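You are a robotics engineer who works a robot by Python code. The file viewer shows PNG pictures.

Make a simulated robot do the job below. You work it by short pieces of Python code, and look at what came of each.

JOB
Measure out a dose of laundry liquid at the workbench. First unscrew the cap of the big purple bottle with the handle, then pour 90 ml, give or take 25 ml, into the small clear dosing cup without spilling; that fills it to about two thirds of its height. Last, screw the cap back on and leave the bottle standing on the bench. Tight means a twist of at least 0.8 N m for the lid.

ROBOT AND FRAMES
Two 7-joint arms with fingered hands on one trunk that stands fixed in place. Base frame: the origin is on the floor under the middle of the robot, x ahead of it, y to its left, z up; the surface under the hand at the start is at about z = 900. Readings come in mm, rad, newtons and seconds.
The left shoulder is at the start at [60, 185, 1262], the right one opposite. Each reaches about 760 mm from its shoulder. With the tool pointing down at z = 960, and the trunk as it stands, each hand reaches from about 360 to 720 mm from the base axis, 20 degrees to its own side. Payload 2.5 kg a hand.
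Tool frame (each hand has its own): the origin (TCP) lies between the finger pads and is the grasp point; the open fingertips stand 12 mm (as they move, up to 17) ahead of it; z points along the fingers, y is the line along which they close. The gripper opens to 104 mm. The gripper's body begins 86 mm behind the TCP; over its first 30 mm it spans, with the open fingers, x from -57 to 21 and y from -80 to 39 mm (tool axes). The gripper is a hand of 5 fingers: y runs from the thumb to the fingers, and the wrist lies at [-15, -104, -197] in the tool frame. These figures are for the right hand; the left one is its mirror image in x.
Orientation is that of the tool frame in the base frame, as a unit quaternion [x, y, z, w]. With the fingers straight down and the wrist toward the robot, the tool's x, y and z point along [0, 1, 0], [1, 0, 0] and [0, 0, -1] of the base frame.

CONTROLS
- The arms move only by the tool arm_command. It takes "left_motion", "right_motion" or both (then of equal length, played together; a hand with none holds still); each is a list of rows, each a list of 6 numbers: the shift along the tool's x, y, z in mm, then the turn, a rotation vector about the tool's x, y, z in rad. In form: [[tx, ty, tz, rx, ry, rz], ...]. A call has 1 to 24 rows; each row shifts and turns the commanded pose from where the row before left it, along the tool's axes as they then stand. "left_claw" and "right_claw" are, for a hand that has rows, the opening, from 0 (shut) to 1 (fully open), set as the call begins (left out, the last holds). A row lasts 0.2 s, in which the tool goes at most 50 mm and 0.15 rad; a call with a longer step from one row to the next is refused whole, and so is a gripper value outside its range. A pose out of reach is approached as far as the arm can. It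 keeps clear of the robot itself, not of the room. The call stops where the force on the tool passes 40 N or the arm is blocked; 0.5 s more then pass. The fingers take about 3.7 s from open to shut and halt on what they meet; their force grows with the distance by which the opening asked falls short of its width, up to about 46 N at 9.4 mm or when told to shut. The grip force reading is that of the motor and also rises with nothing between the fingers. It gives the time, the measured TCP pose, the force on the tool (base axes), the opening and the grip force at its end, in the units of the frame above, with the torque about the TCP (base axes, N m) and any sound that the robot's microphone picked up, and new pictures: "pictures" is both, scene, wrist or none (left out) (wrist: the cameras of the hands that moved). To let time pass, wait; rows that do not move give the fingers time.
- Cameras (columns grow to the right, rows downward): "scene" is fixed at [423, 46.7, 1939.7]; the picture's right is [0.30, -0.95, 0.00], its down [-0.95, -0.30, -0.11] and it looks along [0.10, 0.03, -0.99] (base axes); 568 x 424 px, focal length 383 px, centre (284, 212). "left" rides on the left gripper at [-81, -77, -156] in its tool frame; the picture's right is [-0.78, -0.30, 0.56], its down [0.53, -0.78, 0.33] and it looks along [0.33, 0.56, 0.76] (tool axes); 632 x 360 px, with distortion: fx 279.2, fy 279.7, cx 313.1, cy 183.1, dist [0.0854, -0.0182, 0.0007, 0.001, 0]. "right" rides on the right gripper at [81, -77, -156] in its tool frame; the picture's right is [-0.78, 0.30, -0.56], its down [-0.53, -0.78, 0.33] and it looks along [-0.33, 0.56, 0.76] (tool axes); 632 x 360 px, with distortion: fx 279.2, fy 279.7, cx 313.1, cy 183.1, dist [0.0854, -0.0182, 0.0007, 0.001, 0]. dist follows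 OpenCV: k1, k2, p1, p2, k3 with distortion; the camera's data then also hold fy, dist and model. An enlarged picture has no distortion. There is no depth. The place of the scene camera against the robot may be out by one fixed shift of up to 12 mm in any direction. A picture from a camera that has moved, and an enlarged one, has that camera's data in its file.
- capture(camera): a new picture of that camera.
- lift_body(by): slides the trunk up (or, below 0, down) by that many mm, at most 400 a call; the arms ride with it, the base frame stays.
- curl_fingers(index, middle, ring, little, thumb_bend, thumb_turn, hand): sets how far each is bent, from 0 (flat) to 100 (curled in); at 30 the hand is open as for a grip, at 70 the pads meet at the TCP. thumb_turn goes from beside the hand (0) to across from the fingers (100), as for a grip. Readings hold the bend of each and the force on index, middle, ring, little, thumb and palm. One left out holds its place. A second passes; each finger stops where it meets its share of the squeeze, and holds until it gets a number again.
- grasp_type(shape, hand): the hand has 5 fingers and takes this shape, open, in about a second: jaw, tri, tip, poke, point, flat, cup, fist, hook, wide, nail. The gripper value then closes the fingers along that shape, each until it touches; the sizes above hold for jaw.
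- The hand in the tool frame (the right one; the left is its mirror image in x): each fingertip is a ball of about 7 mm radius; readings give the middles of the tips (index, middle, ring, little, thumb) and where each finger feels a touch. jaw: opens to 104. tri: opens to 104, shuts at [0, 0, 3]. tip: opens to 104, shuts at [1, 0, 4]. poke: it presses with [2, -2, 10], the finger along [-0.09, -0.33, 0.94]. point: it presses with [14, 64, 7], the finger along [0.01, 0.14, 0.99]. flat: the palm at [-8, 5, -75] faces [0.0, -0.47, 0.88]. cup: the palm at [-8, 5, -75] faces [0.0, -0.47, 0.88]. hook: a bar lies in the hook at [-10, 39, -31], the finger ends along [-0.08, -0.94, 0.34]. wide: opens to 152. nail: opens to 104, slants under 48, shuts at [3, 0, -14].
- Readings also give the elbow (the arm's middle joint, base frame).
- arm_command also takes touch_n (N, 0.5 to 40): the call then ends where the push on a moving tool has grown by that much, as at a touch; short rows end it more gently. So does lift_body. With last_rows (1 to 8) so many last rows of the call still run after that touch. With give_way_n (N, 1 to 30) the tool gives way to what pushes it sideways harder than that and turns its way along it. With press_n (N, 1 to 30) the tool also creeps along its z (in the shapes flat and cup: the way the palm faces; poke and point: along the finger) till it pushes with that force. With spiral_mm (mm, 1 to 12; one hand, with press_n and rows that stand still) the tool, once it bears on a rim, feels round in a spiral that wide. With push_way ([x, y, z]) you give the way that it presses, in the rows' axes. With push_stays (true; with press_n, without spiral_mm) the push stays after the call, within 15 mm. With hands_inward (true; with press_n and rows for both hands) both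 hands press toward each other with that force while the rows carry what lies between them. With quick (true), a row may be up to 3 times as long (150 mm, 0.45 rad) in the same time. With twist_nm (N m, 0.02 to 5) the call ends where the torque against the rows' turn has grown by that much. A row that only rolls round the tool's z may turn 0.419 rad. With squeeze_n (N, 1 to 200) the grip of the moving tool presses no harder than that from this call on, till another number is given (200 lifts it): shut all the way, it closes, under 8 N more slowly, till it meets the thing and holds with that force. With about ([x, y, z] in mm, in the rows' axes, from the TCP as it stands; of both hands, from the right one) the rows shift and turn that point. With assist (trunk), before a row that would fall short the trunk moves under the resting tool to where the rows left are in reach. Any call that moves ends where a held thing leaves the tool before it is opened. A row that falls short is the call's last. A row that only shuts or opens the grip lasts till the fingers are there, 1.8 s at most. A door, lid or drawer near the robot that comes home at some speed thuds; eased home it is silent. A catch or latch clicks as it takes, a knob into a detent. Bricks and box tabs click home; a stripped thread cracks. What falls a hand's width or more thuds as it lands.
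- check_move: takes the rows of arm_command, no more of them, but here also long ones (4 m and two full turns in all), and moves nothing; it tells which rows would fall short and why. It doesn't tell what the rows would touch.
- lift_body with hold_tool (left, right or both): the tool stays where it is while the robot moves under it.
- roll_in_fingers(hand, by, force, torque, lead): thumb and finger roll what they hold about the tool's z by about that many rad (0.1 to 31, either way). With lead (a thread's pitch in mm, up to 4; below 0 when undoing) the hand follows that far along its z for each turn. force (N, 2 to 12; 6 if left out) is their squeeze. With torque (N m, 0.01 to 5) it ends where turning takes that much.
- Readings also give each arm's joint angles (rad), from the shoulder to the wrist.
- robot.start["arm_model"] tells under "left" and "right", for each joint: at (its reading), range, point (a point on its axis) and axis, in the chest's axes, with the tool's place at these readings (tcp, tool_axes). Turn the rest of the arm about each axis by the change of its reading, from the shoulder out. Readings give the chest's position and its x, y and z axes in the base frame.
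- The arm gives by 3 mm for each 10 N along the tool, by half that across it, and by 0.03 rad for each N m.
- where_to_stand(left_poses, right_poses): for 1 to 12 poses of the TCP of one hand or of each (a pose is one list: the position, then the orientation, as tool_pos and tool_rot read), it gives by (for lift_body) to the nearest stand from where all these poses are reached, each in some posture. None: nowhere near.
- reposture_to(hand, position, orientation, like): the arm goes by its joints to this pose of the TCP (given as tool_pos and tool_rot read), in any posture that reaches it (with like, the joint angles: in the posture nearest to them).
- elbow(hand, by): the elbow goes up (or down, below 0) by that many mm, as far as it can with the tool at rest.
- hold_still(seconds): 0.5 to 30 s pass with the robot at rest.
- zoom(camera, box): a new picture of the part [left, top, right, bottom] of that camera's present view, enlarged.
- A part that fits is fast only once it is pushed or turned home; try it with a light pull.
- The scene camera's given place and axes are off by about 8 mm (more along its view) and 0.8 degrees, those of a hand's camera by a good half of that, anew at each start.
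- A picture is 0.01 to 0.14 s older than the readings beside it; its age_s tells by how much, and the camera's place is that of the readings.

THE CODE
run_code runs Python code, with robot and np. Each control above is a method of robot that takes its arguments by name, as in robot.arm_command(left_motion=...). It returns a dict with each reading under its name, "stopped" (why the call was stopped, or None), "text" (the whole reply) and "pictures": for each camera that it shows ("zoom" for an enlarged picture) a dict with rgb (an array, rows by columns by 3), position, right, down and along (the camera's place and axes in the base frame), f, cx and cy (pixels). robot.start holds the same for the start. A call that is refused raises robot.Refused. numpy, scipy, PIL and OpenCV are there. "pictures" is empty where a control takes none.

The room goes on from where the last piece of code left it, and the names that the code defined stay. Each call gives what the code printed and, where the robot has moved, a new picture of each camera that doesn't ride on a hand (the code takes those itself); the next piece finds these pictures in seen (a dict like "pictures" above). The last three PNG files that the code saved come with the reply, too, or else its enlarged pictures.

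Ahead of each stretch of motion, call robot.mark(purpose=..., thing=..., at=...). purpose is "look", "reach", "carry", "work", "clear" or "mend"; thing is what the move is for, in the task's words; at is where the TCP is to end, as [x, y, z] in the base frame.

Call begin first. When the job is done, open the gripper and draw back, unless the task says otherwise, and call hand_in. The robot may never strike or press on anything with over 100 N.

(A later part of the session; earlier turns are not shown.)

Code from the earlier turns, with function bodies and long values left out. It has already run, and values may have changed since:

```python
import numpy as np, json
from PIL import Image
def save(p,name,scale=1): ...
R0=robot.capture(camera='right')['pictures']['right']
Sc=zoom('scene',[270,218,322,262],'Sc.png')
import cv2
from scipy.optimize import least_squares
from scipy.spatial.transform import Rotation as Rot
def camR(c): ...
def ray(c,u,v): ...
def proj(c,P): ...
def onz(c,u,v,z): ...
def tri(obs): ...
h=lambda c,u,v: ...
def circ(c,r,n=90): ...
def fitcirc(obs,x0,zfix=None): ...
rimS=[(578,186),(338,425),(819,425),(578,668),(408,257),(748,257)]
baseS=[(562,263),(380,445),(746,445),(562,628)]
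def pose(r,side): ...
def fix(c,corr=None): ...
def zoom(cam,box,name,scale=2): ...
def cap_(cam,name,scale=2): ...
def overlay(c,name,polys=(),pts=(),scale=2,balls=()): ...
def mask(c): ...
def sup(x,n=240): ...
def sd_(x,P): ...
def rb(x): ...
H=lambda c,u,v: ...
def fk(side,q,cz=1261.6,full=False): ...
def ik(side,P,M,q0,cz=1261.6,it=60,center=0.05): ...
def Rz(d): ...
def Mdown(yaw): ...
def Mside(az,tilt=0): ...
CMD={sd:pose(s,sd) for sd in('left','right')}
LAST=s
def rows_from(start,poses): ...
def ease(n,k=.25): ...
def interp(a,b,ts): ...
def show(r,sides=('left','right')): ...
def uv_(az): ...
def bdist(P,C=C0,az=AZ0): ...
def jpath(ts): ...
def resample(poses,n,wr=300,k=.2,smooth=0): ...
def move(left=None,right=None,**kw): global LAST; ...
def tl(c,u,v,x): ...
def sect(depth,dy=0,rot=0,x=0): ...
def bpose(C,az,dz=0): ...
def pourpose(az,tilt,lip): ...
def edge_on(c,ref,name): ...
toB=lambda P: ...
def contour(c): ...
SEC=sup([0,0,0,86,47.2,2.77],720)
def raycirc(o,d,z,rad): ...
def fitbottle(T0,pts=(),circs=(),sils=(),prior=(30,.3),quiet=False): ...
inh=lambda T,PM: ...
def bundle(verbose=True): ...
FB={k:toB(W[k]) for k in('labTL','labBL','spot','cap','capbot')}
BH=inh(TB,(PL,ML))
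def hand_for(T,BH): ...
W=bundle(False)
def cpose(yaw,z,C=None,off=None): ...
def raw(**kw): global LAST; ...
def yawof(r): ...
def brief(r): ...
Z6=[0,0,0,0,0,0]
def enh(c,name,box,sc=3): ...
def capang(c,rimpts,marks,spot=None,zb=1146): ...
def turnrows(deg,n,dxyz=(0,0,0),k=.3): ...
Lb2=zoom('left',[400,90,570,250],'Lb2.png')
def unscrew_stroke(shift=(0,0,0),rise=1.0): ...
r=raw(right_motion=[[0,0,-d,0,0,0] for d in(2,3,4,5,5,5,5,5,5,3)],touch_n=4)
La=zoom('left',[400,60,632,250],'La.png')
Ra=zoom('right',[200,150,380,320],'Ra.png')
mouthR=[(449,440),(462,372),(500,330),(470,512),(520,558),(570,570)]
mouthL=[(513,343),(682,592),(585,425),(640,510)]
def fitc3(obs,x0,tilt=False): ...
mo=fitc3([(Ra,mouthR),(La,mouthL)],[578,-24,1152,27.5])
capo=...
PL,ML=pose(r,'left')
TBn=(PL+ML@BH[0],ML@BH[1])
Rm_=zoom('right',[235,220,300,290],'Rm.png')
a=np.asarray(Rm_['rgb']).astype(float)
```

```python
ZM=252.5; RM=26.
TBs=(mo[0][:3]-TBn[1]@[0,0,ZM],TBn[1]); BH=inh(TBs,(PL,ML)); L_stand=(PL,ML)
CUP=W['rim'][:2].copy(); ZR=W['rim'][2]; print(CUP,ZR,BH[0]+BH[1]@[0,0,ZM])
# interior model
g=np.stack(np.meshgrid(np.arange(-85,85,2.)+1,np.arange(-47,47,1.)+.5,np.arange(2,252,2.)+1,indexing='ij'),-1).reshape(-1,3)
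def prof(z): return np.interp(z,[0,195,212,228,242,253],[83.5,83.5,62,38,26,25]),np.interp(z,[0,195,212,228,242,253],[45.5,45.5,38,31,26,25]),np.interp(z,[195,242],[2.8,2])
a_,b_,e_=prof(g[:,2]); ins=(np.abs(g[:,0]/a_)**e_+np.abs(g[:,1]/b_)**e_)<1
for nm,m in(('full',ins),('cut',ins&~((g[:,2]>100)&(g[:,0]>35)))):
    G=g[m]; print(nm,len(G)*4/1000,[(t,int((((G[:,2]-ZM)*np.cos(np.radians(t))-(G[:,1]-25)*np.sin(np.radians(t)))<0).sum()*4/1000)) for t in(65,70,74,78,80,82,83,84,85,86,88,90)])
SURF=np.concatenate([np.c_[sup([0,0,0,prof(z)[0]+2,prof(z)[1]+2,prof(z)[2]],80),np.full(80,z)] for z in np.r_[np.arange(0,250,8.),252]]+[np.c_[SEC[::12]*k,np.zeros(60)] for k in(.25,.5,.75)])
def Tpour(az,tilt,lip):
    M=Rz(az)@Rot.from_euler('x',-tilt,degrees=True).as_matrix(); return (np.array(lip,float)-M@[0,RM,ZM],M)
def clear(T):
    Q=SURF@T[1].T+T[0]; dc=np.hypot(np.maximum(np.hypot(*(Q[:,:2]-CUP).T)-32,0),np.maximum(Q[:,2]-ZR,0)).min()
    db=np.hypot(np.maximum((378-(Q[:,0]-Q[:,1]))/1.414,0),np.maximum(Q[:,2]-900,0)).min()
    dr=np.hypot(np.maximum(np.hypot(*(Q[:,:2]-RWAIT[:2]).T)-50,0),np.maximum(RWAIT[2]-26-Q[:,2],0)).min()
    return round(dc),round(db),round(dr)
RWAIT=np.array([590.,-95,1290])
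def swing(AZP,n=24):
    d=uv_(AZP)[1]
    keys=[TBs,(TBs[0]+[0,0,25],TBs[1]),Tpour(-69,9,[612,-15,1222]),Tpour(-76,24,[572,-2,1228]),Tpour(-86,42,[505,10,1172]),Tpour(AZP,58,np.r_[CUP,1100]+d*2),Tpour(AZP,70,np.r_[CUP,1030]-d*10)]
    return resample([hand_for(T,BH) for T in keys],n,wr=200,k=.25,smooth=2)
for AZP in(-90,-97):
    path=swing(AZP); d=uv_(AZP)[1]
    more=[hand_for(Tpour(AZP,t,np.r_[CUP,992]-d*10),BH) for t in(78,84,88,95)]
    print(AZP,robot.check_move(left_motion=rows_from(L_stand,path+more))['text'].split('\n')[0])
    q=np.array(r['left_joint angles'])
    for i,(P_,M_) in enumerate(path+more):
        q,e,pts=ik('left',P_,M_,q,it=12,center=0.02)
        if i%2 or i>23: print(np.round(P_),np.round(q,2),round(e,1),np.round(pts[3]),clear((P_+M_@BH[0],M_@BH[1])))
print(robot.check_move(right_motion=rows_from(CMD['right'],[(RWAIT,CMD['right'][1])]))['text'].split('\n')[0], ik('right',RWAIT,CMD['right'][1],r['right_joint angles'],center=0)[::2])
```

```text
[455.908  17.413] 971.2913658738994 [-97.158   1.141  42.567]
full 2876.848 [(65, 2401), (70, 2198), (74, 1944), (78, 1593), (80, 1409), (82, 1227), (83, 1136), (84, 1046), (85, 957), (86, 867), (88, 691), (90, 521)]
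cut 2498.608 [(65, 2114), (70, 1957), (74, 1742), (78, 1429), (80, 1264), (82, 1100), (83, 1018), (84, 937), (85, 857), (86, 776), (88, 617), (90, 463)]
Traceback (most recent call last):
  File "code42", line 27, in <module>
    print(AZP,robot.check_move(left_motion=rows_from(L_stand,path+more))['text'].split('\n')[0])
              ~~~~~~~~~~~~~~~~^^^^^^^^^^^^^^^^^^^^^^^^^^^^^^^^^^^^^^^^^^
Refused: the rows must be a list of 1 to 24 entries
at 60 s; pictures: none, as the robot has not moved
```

```python
for AZP in(-90,-97,-104):
    path=swing(AZP); d=uv_(AZP)[1]
    more=[hand_for(Tpour(AZP,t,np.r_[CUP,992]-d*10),BH) for t in(78,84,88,95)]
    print(AZP,robot.check_move(left_motion=rows_from(L_stand,path[1::2]+more+path[::-1][::4]+[L_stand]))['text'].split('\n')[0])
    q=np.array(r['left_joint angles'])
    for i,(P_,M_) in enumerate(path+more):
        q,e,pts=ik('left',P_,M_,q,it=12,center=0.02)
        if i%2 or i>23: print(np.round(P_),np.round(q,2),round(e,1),np.round(pts[3]),clear((P_+M_@BH[0],M_@BH[1])))
print(robot.check_move(right_motion=rows_from(CMD['right'],[(RWAIT,CMD['right'][1])]))['text'].split('\n')[0], ik('right',RWAIT,CMD['right'][1],r['right_joint angles'],center=0)[::2])
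```

```text
-90 every row is in reach
[ 562.    8. 1069.] [ 0.4   0.45 -0.69  1.6   2.31  0.12 -0.11] 0.0 [ 171.  290. 1038.] (29, 15, 96)
[ 561.    7. 1095.] [ 0.57  0.59 -0.89  1.69  2.5   0.26 -0.06] 0.0 [ 196.  323. 1072.] (21, 39, 69)
[ 554.    6. 1123.] [ 0.79  0.74 -1.11  1.8   2.8   0.34 -0.04] 0.0 [ 217.  353. 1119.] (6, 65, 40)
[ 527.   12. 1139.] [ 1.08  0.9  -1.42  1.94  2.86  0.37  0.23] 3.2 [ 224.  384. 1179.] (17, 78, 29)
[ 496.   20. 1143.] [ 1.36  1.01 -1.71  2.06  2.86  0.33  0.49] 1.6 [ 216.  403. 1226.] (13, 84, 39)
[ 463.   28. 1134.] [ 1.51  1.1  -1.89  2.13  2.86  0.23  0.61] 0.2 [ 200.  416. 1246.] (7, 78, 64)
[ 430.   37. 1121.] [ 1.61  1.17 -2.03  2.19  2.86  0.11  0.69] 0.0 [ 181.  427. 1257.] (39, 71, 95)
[ 400.   45. 1103.] [ 1.7   1.23 -2.17  2.23  2.86  0.01  0.75] 0.0 [ 167.  434. 1264.] (63, 65, 129)
[ 373.   51. 1080.] [ 1.77  1.25 -2.32  2.24  2.84 -0.07  0.82] 0.0 [ 159.  437. 1268.] (69, 70, 165)
[ 355.   54. 1055.] [ 1.75  1.25 -2.37  2.23  2.81 -0.13  0.89] 0.0 [ 160.  437. 1265.] (58, 77, 197)
[ 347.   54. 1033.] [ 1.68  1.23 -2.36  2.19  2.8  -0.16  0.95] 0.0 [ 166.  434. 1259.] (39, 72, 220)
[ 343.   54. 1021.] [ 1.63  1.21 -2.33  2.17  2.77 -0.17  0.99] 0.0 [ 169.  433. 1254.] (31, 66, 234)
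[343.  54. 997.] [ 1.59  1.15 -2.33  2.09  2.81 -0.24  1.07] 0.0 [ 185.  425. 1250.] (7, 51, 260)
[ 344.   54. 1008.] [ 1.72  1.11 -2.42  2.08  2.81 -0.31  1.22] 0.0 [ 192.  421. 1266.] (11, 62, 257)
[ 346.   54. 1015.] [ 1.78  1.09 -2.45  2.08  2.8  -0.37  1.32] 0.0 [ 196.  419. 1274.] (13, 68, 256)
[ 349.   54. 1027.] [ 1.86  1.06 -2.48  2.04  2.82 -0.48  1.46] 0.0 [ 202.  414. 1287.] (16, 76, 251)
-97 every row is in reach
[ 562.    8. 1069.] [ 0.4   0.45 -0.69  1.6   2.31  0.13 -0.1 ] 0.0 [ 171.  290. 1038.] (29, 15, 95)
[ 561.    7. 1095.] [ 0.57  0.59 -0.9   1.69  2.51  0.26 -0.06] 0.0 [ 196.  323. 1073.] (21, 40, 69)
[ 553.    6. 1124.] [ 0.8   0.74 -1.11  1.81  2.81  0.34 -0.04] 0.0 [ 217.  354. 1120.] (7, 65, 39)
[ 526.   12. 1139.] [ 1.1   0.9  -1.43  1.94  2.86  0.37  0.25] 3.3 [ 224.  385. 1181.] (17, 78, 29)
[ 494.   20. 1143.] [ 1.37  1.02 -1.73  2.06  2.86  0.33  0.5 ] 1.5 [ 215.  404. 1227.] (12, 83, 40)
[ 461.   29. 1133.] [ 1.51  1.1  -1.9   2.14  2.86  0.22  0.62] 0.1 [ 198.  417. 1247.] (8, 78, 66)
[ 428.   38. 1119.] [ 1.62  1.18 -2.04  2.19  2.86  0.09  0.69] 0.0 [ 180.  428. 1258.] (42, 71, 97)
[ 401.   49. 1102.] [ 1.71  1.23 -2.17  2.19  2.85 -0.08  0.75] 0.0 [ 166.  434. 1265.] (63, 66, 132)
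[ 377.   60. 1080.] [ 1.75  1.25 -2.26  2.14  2.81 -0.26  0.82] 0.0 [ 160.  437. 1267.] (69, 80, 167)
[ 360.   66. 1055.] [ 1.71  1.24 -2.28  2.1   2.78 -0.36  0.89] 0.0 [ 162.  436. 1263.] (58, 89, 199)
[ 353.   67. 1033.] [ 1.65  1.22 -2.28  2.06  2.76 -0.39  0.94] 0.0 [ 168.  433. 1257.] (40, 81, 222)
[ 349.   68. 1021.] [ 1.61  1.21 -2.26  2.04  2.74 -0.41  0.98] 0.0 [ 171.  432. 1253.] (31, 74, 236)
[348.  68. 997.] [ 1.57  1.13 -2.27  1.96  2.76 -0.47  1.06] 0.0 [ 188.  423. 1249.] (7, 54, 262)
[ 350.   68. 1008.] [ 1.66  1.11 -2.32  1.95  2.74 -0.54  1.22] 0.0 [ 194.  420. 1260.] (11, 64, 258)
[ 351.   67. 1015.] [ 1.71  1.09 -2.33  1.94  2.73 -0.59  1.32] 0.0 [ 197.  418. 1266.] (13, 69, 256)
[ 354.   67. 1027.] [ 1.77  1.06 -2.34  1.91  2.74 -0.7   1.46] 0.0 [ 205.  413. 1276.] (16, 76, 254)
-104 every row is in reach
[ 562.    8. 1069.] [ 0.4   0.45 -0.7   1.6   2.31  0.13 -0.1 ] 0.0 [ 172.  291. 1039.] (29, 15, 95)
[ 561.    7. 1096.] [ 0.58  0.6  -0.9   1.7   2.52  0.26 -0.06] 0.0 [ 197.  324. 1074.] (20, 40, 68)
[ 552.    7. 1125.] [ 0.81  0.75 -1.12  1.81  2.82  0.35 -0.03] 0.0 [ 218.  356. 1123.] (7, 66, 39)
[ 524.   13. 1140.] [ 1.12  0.91 -1.46  1.95  2.86  0.37  0.27] 3.3 [ 223.  387. 1185.] (17, 79, 30)
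[ 491.   21. 1142.] [ 1.39  1.02 -1.75  2.07  2.86  0.32  0.51] 1.3 [ 214.  405. 1230.] (12, 83, 42)
[ 457.   30. 1131.] [ 1.53  1.11 -1.92  2.15  2.86  0.21  0.63] 0.1 [ 196.  419. 1249.] (11, 77, 70)
[ 424.   40. 1117.] [ 1.63  1.19 -2.05  2.18  2.86  0.06  0.7 ] 0.0 [ 178.  429. 1259.] (45, 70, 102)
[ 401.   53. 1100.] [ 1.71  1.23 -2.16  2.13  2.84 -0.18  0.76] 0.0 [ 167.  434. 1265.] (63, 68, 135)
[ 382.   68. 1080.] [ 1.7   1.23 -2.18  2.03  2.8  -0.43  0.8 ] 0.0 [ 166.  434. 1264.] (69, 91, 169)
[ 367.   77. 1056.] [ 1.65  1.21 -2.18  1.95  2.78 -0.57  0.84] 0.0 [ 172.  432. 1259.] (59, 98, 200)
[ 360.   79. 1034.] [ 1.6   1.18 -2.19  1.91  2.76 -0.61  0.9 ] 0.0 [ 178.  429. 1254.] (40, 88, 223)
[ 356.   80. 1021.] [ 1.56  1.17 -2.17  1.89  2.74 -0.62  0.94] 0.0 [ 181.  427. 1250.] (31, 79, 237)
[355.  80. 997.] [ 1.53  1.09 -2.19  1.81  2.74 -0.68  1.03] 0.0 [ 198.  417. 1245.] (7, 57, 263)
[ 356.   80. 1008.] [ 1.6   1.07 -2.22  1.8   2.72 -0.75  1.18] 0.0 [ 203.  415. 1254.] (11, 65, 259)
[ 358.   80. 1015.] [ 1.64  1.06 -2.22  1.79  2.71 -0.8   1.27] 0.0 [ 207.  412. 1259.] (13, 69, 257)
[ 361.   79. 1027.] [ 1.69  1.02 -2.23  1.75  2.71 -0.9   1.41] 0.0 [ 215.  407. 1267.] (16, 77, 254)
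right hand would fall short: row 1 (row 1: joint 7 at its end (1 is at the shoulder); short by 60.0 mm and 0.0 rad; another posture of the arm reaches the last pose; with assist the robot looks for a place from which the rows are in reach) (array([ 1.926,  0.332, -1.279,  0.788, -1.56 ,  1.448, -3.002]), array([[  60.   , -126.2  , 1261.6  ],
       [  60.   , -185.   , 1261.6  ],
       [ 131.826, -211.384, 1288.189],
       [ 303.169, -254.848, 1357.955],
       [ 376.327, -237.983, 1398.885],
       [ 511.107, -165.3  , 1487.35 ],
       [ 538.816, -147.088, 1443.468]]))
at 60 s; pictures: scene
```

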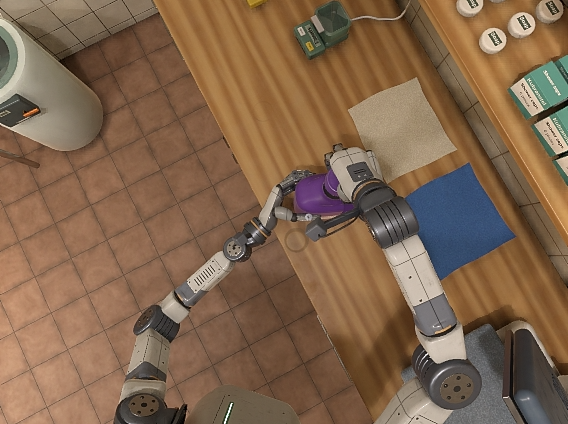

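```python
RWAIT=np.array([575.,-105,1305])
def swing(AZP,n=24):
    d=uv_(AZP)[1]
    keys=[TBs,(TBs[0]+[0,0,22],Rz(-3)@TBs[1]),(np.array([576,-3,972.]),Rz(-86)),Tpour(-95,10,[612,12,1248]),Tpour(-98,25,[560,15,1238]),Tpour(-98,42,[500,15,1180]),Tpour(AZP,58,np.r_[CUP,1104]+d*2),Tpour(AZP,70,np.r_[CUP,1035]-d*10)]
    return resample([hand_for(T,BH) for T in keys],n,wr=200,k=.25,smooth=2)
AZP=-98
path=swing(AZP); d=uv_(AZP)[1]
more=[hand_for(Tpour(AZP,t,np.r_[CUP,997]-d*10),BH) for t in(80,84,88,95)]
print(AZP,robot.check_move(left_motion=rows_from(L_stand,path[1::2]+more+path[::-1][::4]+[L_stand]))['text'].split('\n')[0])
q=np.array(r['left_joint angles'])
for i,(P_,M_) in enumerate(path+more):
    q,e,pts=ik('left',P_,M_,q,it=12,center=0.02)
    print(np.round(P_),np.round(q,2),round(e,1),np.round(pts[3]),clear((P_+M_@BH[0],M_@BH[1])))
print(np.round([np.linalg.norm(x[3:]) for x in rows_from(L_stand,path)],3))
for yw in(15,20,25):
    Mw=Mdown(yw); q,e,pts=ik('right',RWAIT,Mw,r['right_joint angles'],center=0)
    PR,MR=CMD['right']; c=dict(R0); c['position']=RWAIT+Mw@[81,-77,-156]
    for k in('right','down','along'): c[k]=Rz(yw)@R0[k]
    print(yw,robot.check_move(right_motion=rows_from(CMD['right'],[(RWAIT,Mw)]))['text'].split('\n')[0],q,pts[3],proj(c,[*CUP,ZR]))
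```

```text
-98 every row is in reach
[ 563.    8. 1060.] [ 0.37  0.4  -0.63  1.56  2.27  0.04 -0.13] 0.0 [ 166.  280. 1031.] (30, 6, 120)
[ 564.    9. 1069.] [ 0.41  0.45 -0.67  1.57  2.3   0.04 -0.09] 0.0 [ 174.  291. 1040.] (31, 15, 111)
[ 565.   12. 1079.] [ 0.47  0.5  -0.72  1.56  2.34  0.01 -0.05] 0.0 [ 183.  304. 1052.] (33, 26, 100)
[ 567.   17. 1091.] [ 0.54  0.55 -0.74  1.54  2.37 -0.07 -0.01] 0.0 [ 194.  315. 1066.] (35, 38, 89)
[ 569.   24. 1105.] [ 0.61  0.59 -0.76  1.49  2.4  -0.2   0.04] 0.0 [ 205.  325. 1080.] (37, 52, 76)
[ 571.   31. 1120.] [ 0.7   0.63 -0.79  1.44  2.43 -0.33  0.1 ] 0.0 [ 216.  333. 1097.] (35, 66, 65)
[ 571.   39. 1133.] [ 0.79  0.67 -0.84  1.38  2.44 -0.45  0.19] 0.0 [ 226.  340. 1115.] (30, 77, 56)
[ 568.   47. 1145.] [ 0.87  0.71 -0.89  1.36  2.45 -0.54  0.3 ] 0.0 [ 232.  348. 1132.] (31, 87, 52)
[ 557.   52. 1153.] [ 0.92  0.76 -0.94  1.39  2.45 -0.59  0.42] 0.0 [ 231.  360. 1145.] (38, 93, 51)
[ 540.   56. 1156.] [ 0.94  0.84 -0.98  1.47  2.43 -0.59  0.54] 0.0 [ 223.  374. 1157.] (38, 96, 53)
[ 519.   58. 1157.] [ 0.96  0.92 -1.03  1.57  2.42 -0.58  0.66] 0.0 [ 212.  389. 1168.] (30, 97, 57)
[ 498.   60. 1155.] [ 0.97  0.99 -1.07  1.67  2.4  -0.56  0.77] 0.0 [ 199.  401. 1177.] (25, 96, 65)
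[ 478.   61. 1149.] [ 0.97  1.06 -1.11  1.76  2.39 -0.54  0.87] 0.0 [ 187.  412. 1186.] (21, 92, 76)
[ 458.   62. 1141.] [ 0.97  1.12 -1.15  1.84  2.36 -0.53  0.95] 0.0 [ 175.  420. 1193.] (24, 87, 89)
[ 438.   63. 1131.] [ 0.97  1.18 -1.19  1.92  2.34 -0.51  1.04] 0.0 [ 164.  427. 1200.] (45, 82, 105)
[ 419.   64. 1120.] [ 0.97  1.22 -1.22  1.98  2.32 -0.51  1.11] 0.0 [ 154.  432. 1205.] (61, 81, 122)
[ 403.   65. 1108.] [ 0.96  1.26 -1.26  2.03  2.3  -0.51  1.17] 0.0 [ 146.  436. 1209.] (70, 82, 141)
[ 387.   66. 1093.] [ 0.95  1.29 -1.29  2.06  2.28 -0.52  1.23] 0.0 [ 140.  439. 1212.] (74, 88, 160)
[ 374.   67. 1079.] [ 0.94  1.3  -1.32  2.08  2.27 -0.53  1.28] 0.0 [ 135.  440. 1213.] (72, 94, 179)
[ 364.   68. 1064.] [ 0.93  1.31 -1.34  2.08  2.25 -0.54  1.32] 0.0 [ 134.  441. 1212.] (65, 95, 197)
[ 358.   68. 1051.] [ 0.91  1.3  -1.37  2.07  2.24 -0.56  1.35] 0.0 [ 135.  440. 1209.] (55, 92, 212)
[ 354.   69. 1040.] [ 0.9   1.29 -1.38  2.05  2.24 -0.58  1.37] 0.0 [ 136.  439. 1207.] (45, 87, 224)
[ 352.   69. 1032.] [ 0.9   1.28 -1.39  2.04  2.24 -0.59  1.39] 0.0 [ 137.  438. 1205.] (39, 83, 233)
[ 350.   70. 1026.] [ 0.89  1.27 -1.4   2.03  2.23 -0.6   1.4 ] 0.0 [ 138.  437. 1203.] (35, 79, 240)
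[ 350.   70. 1006.] [ 0.92  1.21 -1.43  1.95  2.22 -0.7   1.53] 0.0 [ 152.  431. 1195.] (13, 63, 266)
[ 350.   69. 1013.] [ 0.96  1.21 -1.43  1.94  2.22 -0.77  1.62] 0.0 [ 156.  430. 1198.] (15, 69, 264)
[ 352.   69. 1020.] [ 1.    1.19 -1.43  1.93  2.23 -0.83  1.7 ] 0.0 [ 160.  429. 1200.] (17, 74, 262)
[ 355.   69. 1032.] [ 1.06  1.17 -1.43  1.89  2.25 -0.94  1.83] 0.0 [ 170.  425. 1203.] (21, 81, 259)
[0.018 0.028 0.047 0.069 0.085 0.091 0.093 0.094 0.088 0.082 0.079 0.077 0.076 0.075 0.075 0.077 0.079 0.08  0.078 0.072 0.061 0.048 0.035 0.026]
15 every row is in reach [ 2.024  0.408 -1.425  1.004 -1.616  1.461 -2.775] [ 288.567 -273.929 1376.245] [[ 32.546 295.969]]
20 every row is in reach [ 2.011  0.411 -1.401  0.978 -1.582  1.453 -2.882] [ 289.589 -274.808 1373.483] [[ 36.279 282.268]]
25 every row is in reach [ 1.999  0.409 -1.378  0.943 -1.546  1.451 -2.993] [ 290.882 -274.389 1371.135] [[ 41.391 269.017]]
at 60 s; pictures: scene
```

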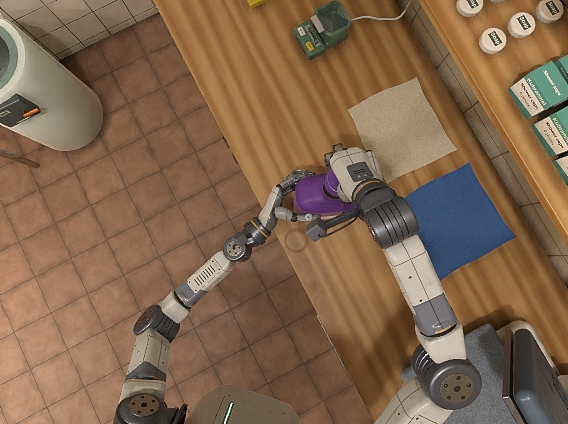

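```python
def swing(AZP,n=24):
    d=uv_(AZP)[1]
    keys=[TBs,(TBs[0]+[0,0,24],Rz(-3)@TBs[1]),(np.array([576,-3,978.]),Rz(-86)),Tpour(-95,10,[612,12,1257]),Tpour(-98,25,[560,15,1247]),Tpour(-98,42,[500,15,1184]),Tpour(AZP,58,np.r_[CUP,1104]+d*2),Tpour(AZP,70,np.r_[CUP,1035]-d*10)]
    return resample([hand_for(T,BH) for T in keys],n,wr=200,k=.25,smooth=2)
robot.mark(purpose='carry',thing='cap of the purple bottle',at=RWAIT.tolist())
r=move(right=interp(CMD['right'],(RWAIT,Mdown(17)),ease(7,.35))); brief(r); print(r['right_elbow'])
if not r['stopped']:
    So=zoom('scene',[300,165,370,220],'So.png')
    CMD['left']=pose(r,'left'); path=swing(AZP)
    robot.mark(purpose='carry',thing='big purple bottle, to the dosing cup',at=path[-1][0].tolist())
    r=move(left=path); show(r,['left'])
Lp=cap_('left','Lp.png'); Rp=cap_('right','Rp.png'); Sp=zoom('scene',[240,200,360,350],'Sp.png')
```

```text
right off by [2.1 1.1 1.3] [-0.003 -0.    -0.   ]
t 61.5 None []
 R [577.1, -103.9, 1306.3] yaw 17.0 F [-0.9, -0.9, 0.2] M [0.02, 0.0, -0.05] gap 46.0 [10.2, 11.8, 0.0, 0.0, 21.1, 0.1] [[9.8, 30.8, 3.2], [-9.2, 32.9, 4.4], [0.0, -31.7, 2.8]]
 L [562.3, 7.8, 1052.5] F [0.6, -0.9, -6.6] M [0.26, -0.04, 0.01] gap 82.1 [22.3, 11.6, 5.8, 8.9, 46.8, 0.1]
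[291.5, -275.2, 1376.4]
left off by [ 3.045  1.708 -1.623] [ 0.005  0.001 -0.002]
clock 67.4 stopped None {}
left [ 352.6   71.3 1024.4] x [-0.94   0.077 -0.334] y [ 0.329 -0.07  -0.942] z [-0.096 -0.995  0.041]
    {'force': [-0.5, 0.7, -10.2], 'moment': [0.25, -0.84, -0.05], 'finger_gap': 79.3, 'grasp_force': 46.0, 'shape': 'jaw', 'bend': [38.0, 37.0, 38.0, 40.0, 48.0, 99.0], 'finger forces': [26.1, 14.0, 7.3, 4.8, 40.9, 0.0], 'fingertips': [[-5.3, 48.3, 3.9], [11.2, 49.7, 4.0], [28.3, 49.6, 0.8], [43.6, 48.9, -15.3], [0.4, -46.6, 3.1]], 'touch': [[-5.0, 44.8, 3.6], [12.6, 46.2, 4.1], [28.0, 44.9, 0.4], [45.7, 41.6, -22.3], [0.8, -41.5, 2.2]], 'joint angles': [0.96, 1.27, -1.48, 2.02, 2.26, -0.59, 1.37], 'elbow': [142.0, 436.3, 1209.9], "joints allow a turn about the tool's z of": [0.35, -2.27]}
at 67 s; pictures: scene, Lp.png, Rp.png, Sp.png
```

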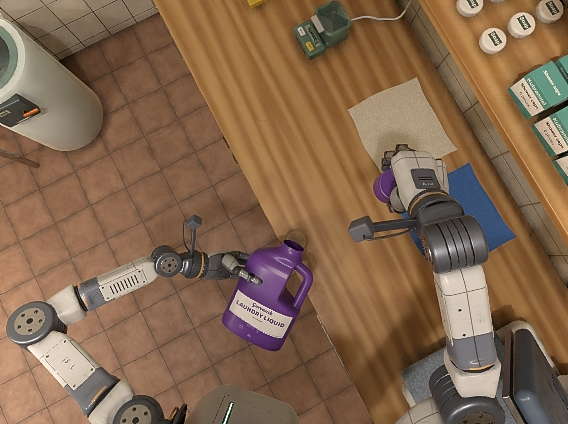

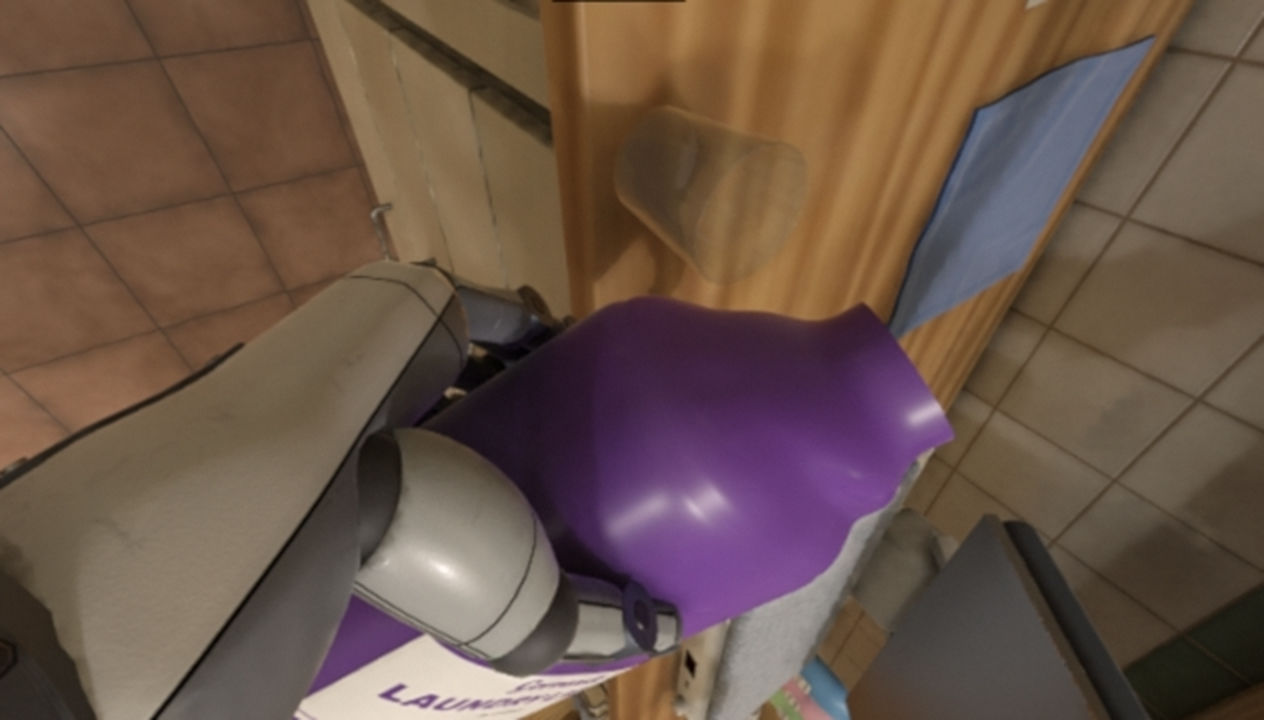

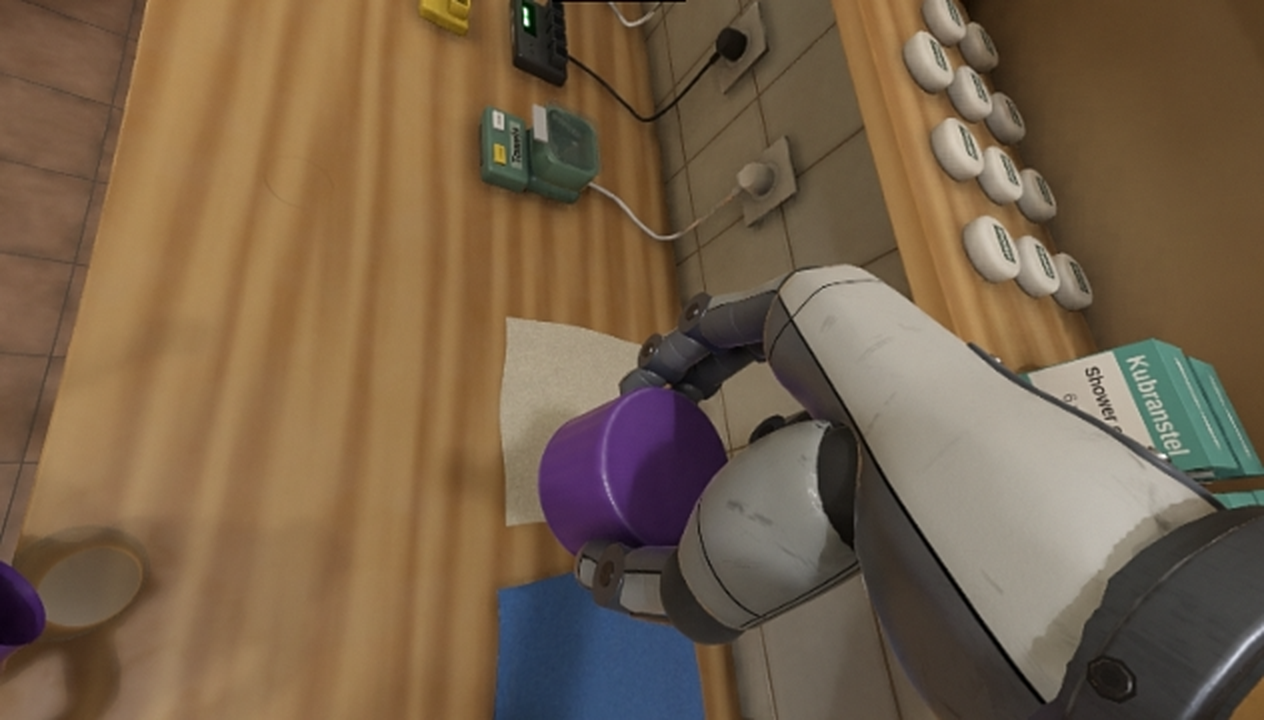

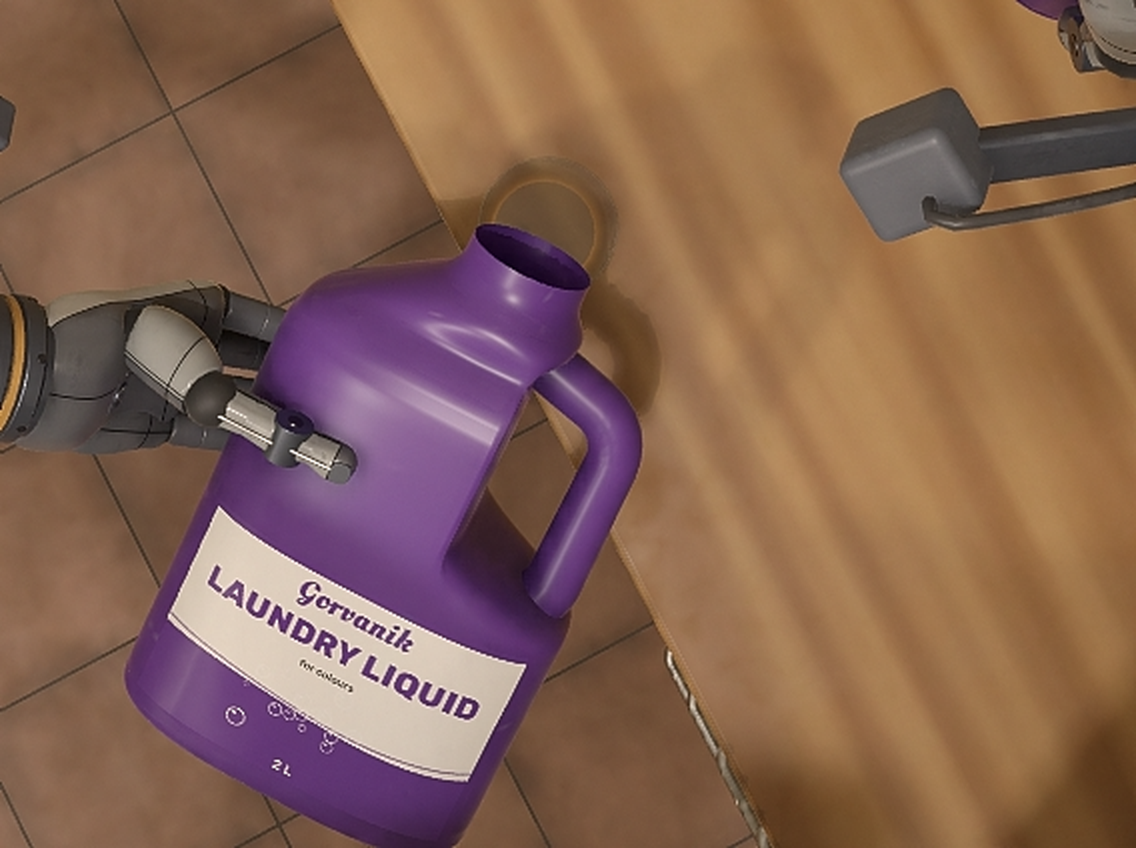

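```python
rp=r
Lq=zoom('left',[290,35,490,230],'Lq.png'); Sq=zoom('scene',[268,218,322,266],'Sq.png')
BOXC=[295,40,440,165]
Lcup=zoom('left',BOXC,'Lcup.png')
PL,ML=pose(r,'left'); TBp=(PL+ML@BH[0],ML@BH[1])
mouth=lambda T: circ([0,0,ZM],RM,40)@T[1].T+T[0]
cupm=[circ(W['rim'][:3],W['rim'][3],40),circ(W['base'][:3],W['base'][3],40)]
overlay(Lq,'Lq.png',[mouth(TBp)]+cupm); overlay(Sq,'Sq.png',[mouth(TBp)]+cupm)
```

```text
at 67 s; pictures: Lcup.png, Lq.png, Sq.png
```

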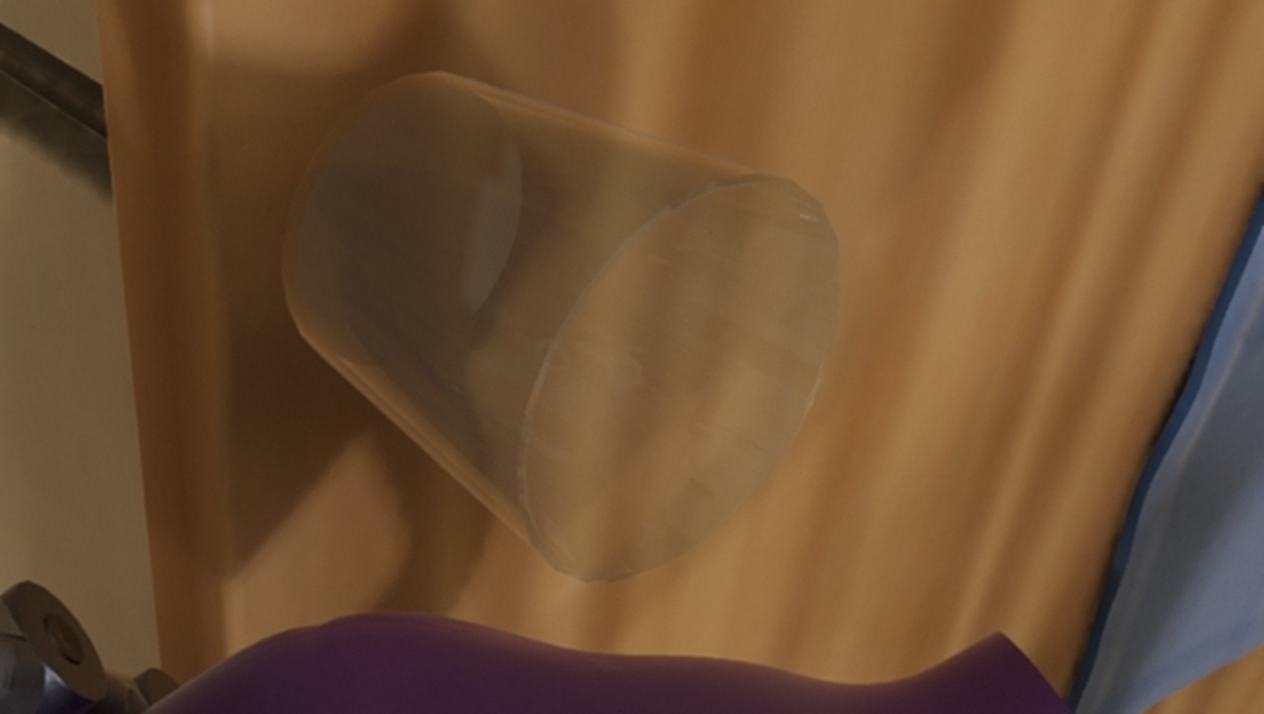

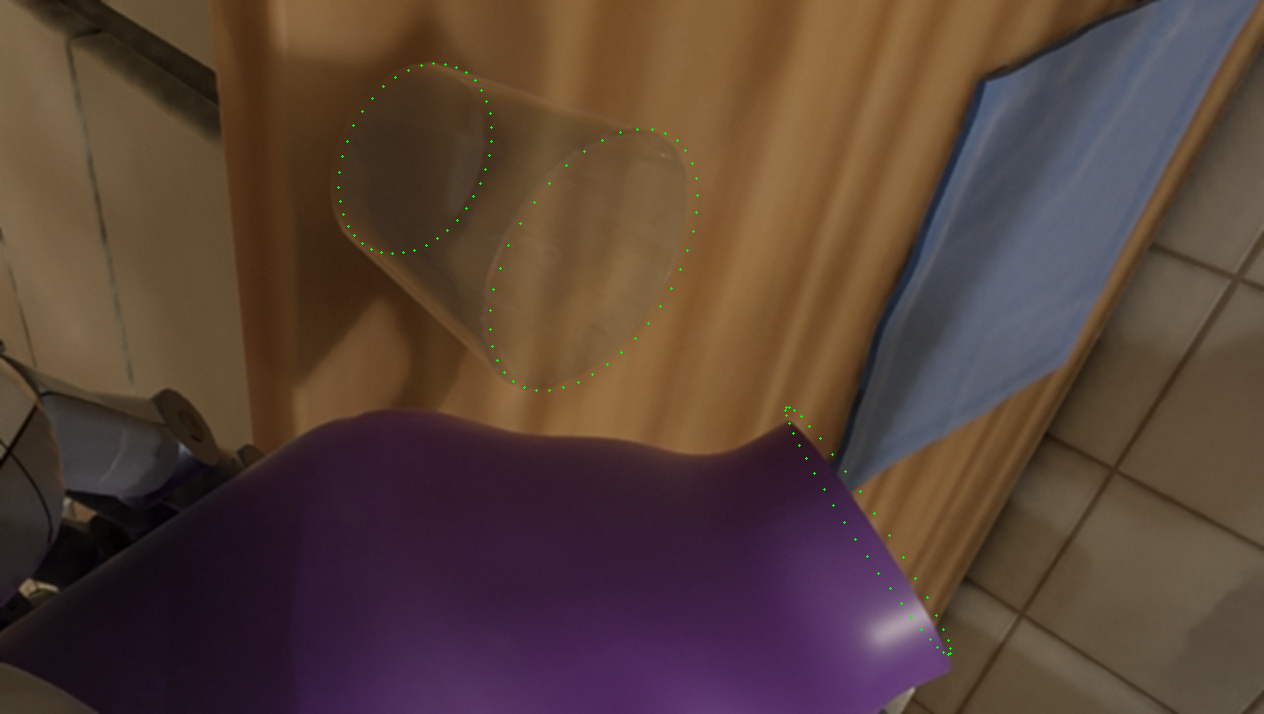

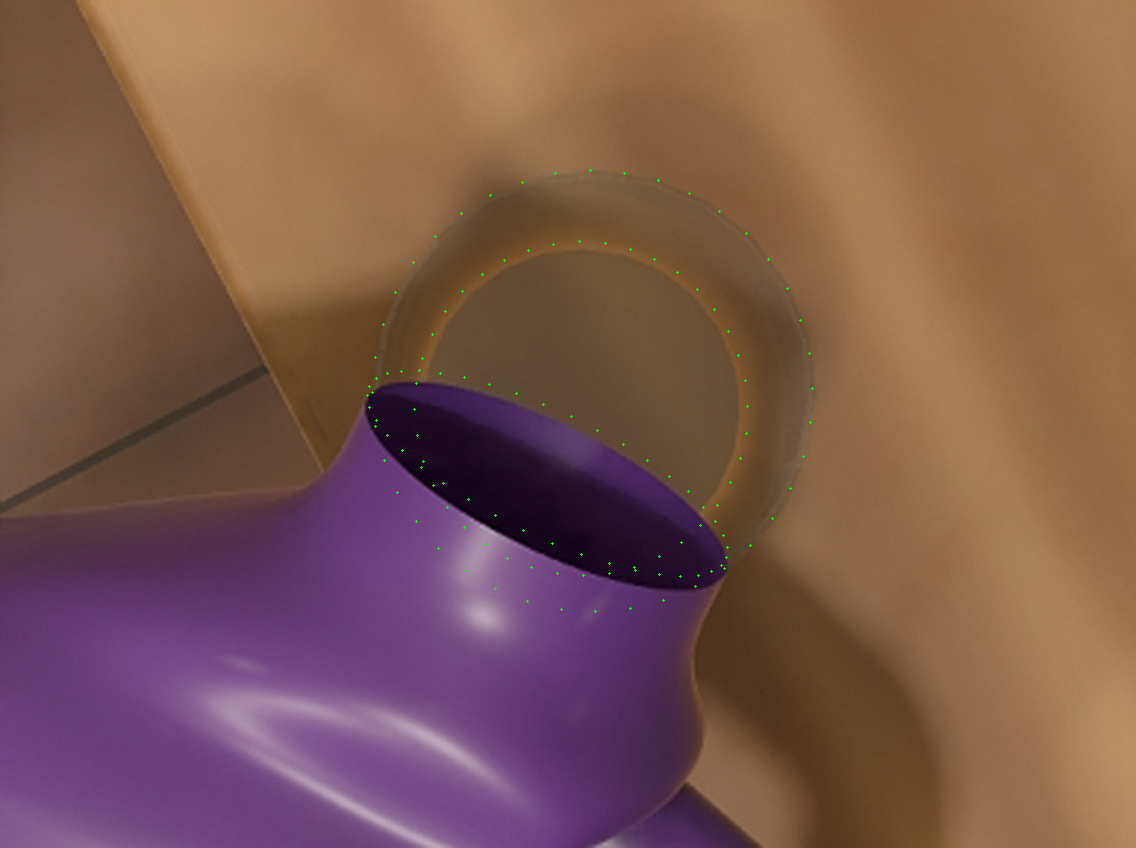

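```python
rimfit=fitc3([(Lcup,[(760,174),(838,250),(820,385),(745,505),(600,583),(519,490),(545,355),(640,230)]),(Sc,rimS)],W['rim']); print(rimfit)
basefit=fitc3([(Lcup,[(282,270),(305,175),(370,97),(430,71),(298,330)]),(Sc,baseS)],W['base']); print(basefit)
print('floor',fitc3([(Lcup,[(521,190),(500,275),(510,135)]),(Sq,[(585,250),(738,405),(430,370),(690,292)])],W['base']))
labTL,labBL=FB['labTL'],FB['labBL']; mir=np.array([-1,1,1])
TBp=fitbottle(TBp,pts=[(Sp,218,506,labTL),(Sp,167,619,labBL),(Sp,526,664,labTL*mir),(Sp,468,781,labBL*mir)],
   circs=[(Sq,ZM,RM,[(366,402),(410,381),(570,425),(680,495),(727,560),(680,590),(520,543),(420,478)]),(Lq,ZM,RM,[(792,424),(951,668),(875,525)])])
BHp=inh(TBp,(PL,ML)); print(BHp[0]+BHp[1]@[0,0,ZM])
def lipof(T):
    a=T[1][:,2]; dn_=np.array([0,0,-1.])+a*a[2]; dn_/=np.linalg.norm(dn_); return T[0]+a*ZM+dn_*RM,np.degrees(np.arccos(a[2]))
print(lipof(TBp))
ZB=900.; ZR=rimfit[0][2]; CUP=rimfit[0][:2]
rin=lambda hh: 24.6+(30.8-24.6)*(hh-2)/68
vol=lambda hh: np.pi*(hh-2)/3*(24.6**2+24.6*rin(hh)+rin(hh)**2)/1000
print([(hh,round(vol(hh))) for hh in(30,33,38,43,47,53,70)])
def index(c):
    a=cv2.GaussianBlur(np.asarray(c['rgb']).astype(np.float32),(0,0),1.0); return (a[...,1]-a[...,0])/(a[...,1]+a[...,0]+1)
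def hullmask(c,hh,shape,grow=0):
    Q=np.r_[circ([*CUP,ZB+2],24.6+grow,40),circ([*CUP,ZB+hh],rin(hh)+grow,40)]; m=np.zeros(shape,np.uint8)
    cv2.fillConvexPoly(m,cv2.convexHull(np.round(proj(fix(c),Q)*8).astype(np.int32)),1,shift=3); return m>0
ix=index(Lcup); m=hullmask(Lcup,70,ix.shape); print(np.percentile(ix[m],[1,50,99,99.9,100]),np.percentile(index(Ra)[235:250,230:238],[10,50,90]))
save(So,'So.png',2)
```

```text
(array([455.517,  16.867, 968.879,  31.992]), array([ 0.4,  0.6,  0.1, -0.2, -0.4, -0.1, -0.3,  0.3, -0.5,  0.1, -0. ,  0.6, -0.2, -0.3]))
(array([455.223,  16.932, 899.099,  26.049]), array([-0.5,  0.1,  0.5,  0.3, -0.7, -0.5,  0.2, -0.1,  0.8]))
floor (array([455.491,  16.705, 899.47 ,  24.505]), array([ 0.2, -0.6,  0.8, -0.4,  0.3,  0.1, -0.4]))
res [-0.6 -0.3 -0.5 -0.3 -0.4 -0.6  0.4  0.5  1.1 -1.2  0.3  0.5  0.  -0.6 -1.1 -0.8 -0.3 -0.2 -0.4  0.   0.1  0.  -0.3]
bottle [201.655  55.283 978.921] up [ 0.937 -0.135  0.322] az -99.1707355113436
[-96.286  -1.994  43.133]
(array([ 446.553,   19.953, 1035.569]), np.float64(71.22586441879088))
[(30, 59), (33, 66), (38, 78), (43, 90), (47, 101), (53, 116), (70, 165)]
[-0.173 -0.145 -0.116 -0.11  -0.106] [-0.088  0.024  0.042]
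at 67 s; pictures: So.png
```

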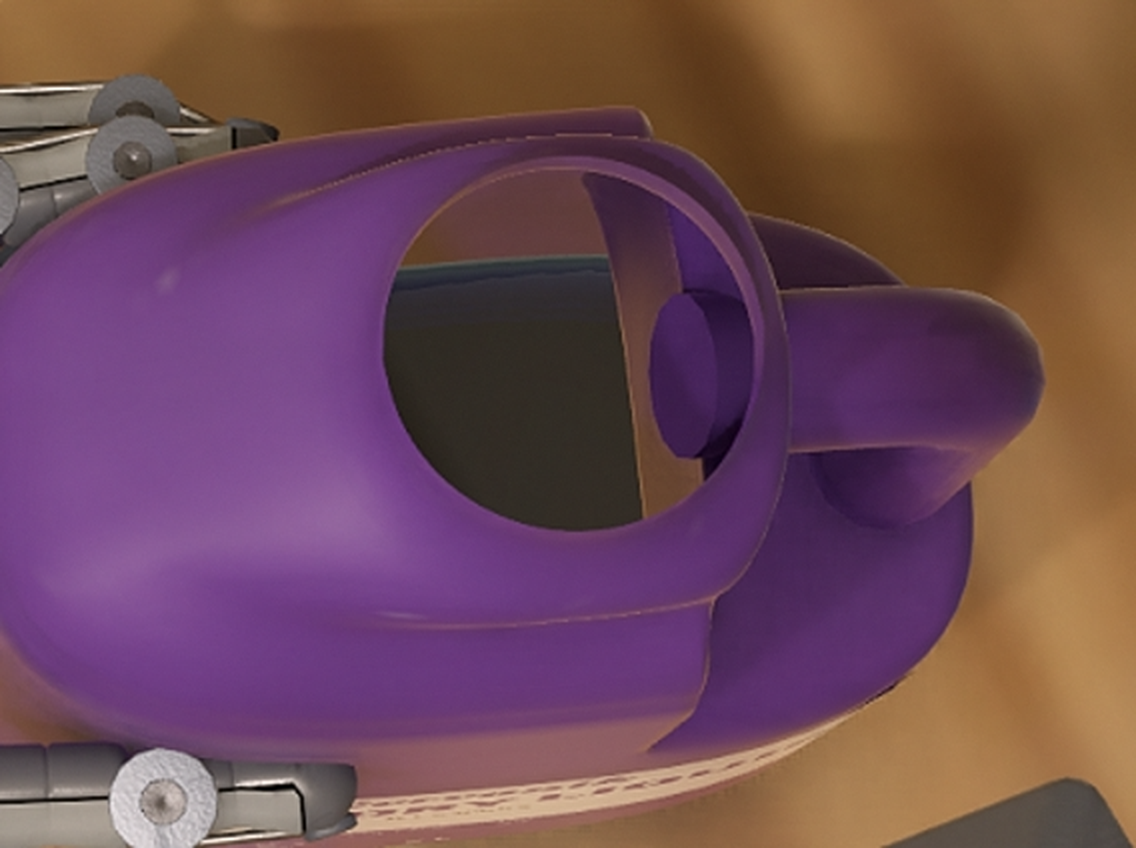

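```python
ZB=899.; rin=lambda hh: 24.6+(30.8-24.6)*(hh-1)/69; vol=lambda hh: np.pi*max(hh-1,0)/3*(24.6**2+24.6*rin(hh)+rin(hh)**2)/1000
LIP0,TILT0=lipof(TBp); dP=np.r_[TBp[1][:2,2],0]; dP/=np.linalg.norm(dP); axP=np.cross([0,0,1.],dP)
def lipat(t): return np.r_[CUP,np.interp(t,[71.2,79,82,86],[1035,1001,996,993])]-dP*9
def Tc(t):
    Rr=Rot.from_rotvec(axP*np.radians(t-TILT0)).as_matrix(); return (lipat(t)+Rr@(TBp[0]-LIP0),Rr@TBp[1])
print([(t,clear(Tc(t))) for t in(75,79,82,86,90)])
CMD['left']=(PL,ML); TILT=TILT0
def tiltto(t,n,k=0):
    global TILT,LAST,r
    ps=[hand_for(Tc(TILT+(t-TILT)*s_),BHp) for s_ in ease(n,k)]
    r=robot.arm_command(left_motion=rows_from(CMD['left'],ps)); LAST=r; CMD['left']=ps[-1]; TILT=t
    assert not r['stopped'],r['stopped']
    return r
BOXC=[300,70,480,200]
THR=-0.092
def look():
    z=robot.zoom(camera='left',box=BOXC); c=z['pictures']['zoom']; c['id']='L'
    ix=index(c); m=(ix>THR)&hullmask(c,70,ix.shape,1); return c,m,z.get('clock')
def meas_tilt(r): P,M=pose(r,'left'); return lipof((P+M@BHp[0],M@BHp[1]))
robot.mark(purpose='work',thing='pour laundry liquid into the dosing cup',at=hand_for(Tc(85),BHp)[0].tolist())
for t,n in((76,4),(79,3),(80.5,2),(81.7,2),(82.7,2),(83.5,2)):
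    tiltto(t,n); c,m,ck=look(); print(t,r['clock'],ck,meas_tilt(r),m.sum(),r['left_moment'])
    if m.sum()>60: break
save(c,'c.png',2); Sq=zoom('scene',[268,218,322,266],'Sq.png')
```

```text
[(75, (28, 76, 250)), (79, (17, 66, 263)), (82, (15, 66, 266)), (86, (14, 68, 266)), (90, (16, 72, 265))]
76 68.7 None (array([ 445.369,   17.504, 1014.314]), np.float64(76.31986194951368)) 0 [0.23, -0.73, -0.01]
79 69.7 None (array([ 444.713,   15.748, 1002.923]), np.float64(78.99880775759394)) 0 [0.26, -0.7, 0.03]
80.5 70.5 None (array([446.638,  17.007, 998.248]), np.float64(80.63725093715978)) 2 [0.28, -0.68, -0.02]
81.7 71.2 None (array([446.046,  15.208, 997.632]), np.float64(81.72800498960473)) 1 [0.29, -0.71, 0.01]
82.7 72.1 None (array([446.787,  16.88 , 997.695]), np.float64(82.61125305558286)) 0 [0.27, -0.68, 0.01]
83.5 72.9 None (array([445.216,  17.19 , 995.989]), np.float64(83.5900533464839)) 5 [0.3, -0.61, 0.01]
at 73 s; pictures: scene, c.png, Sq.png
```

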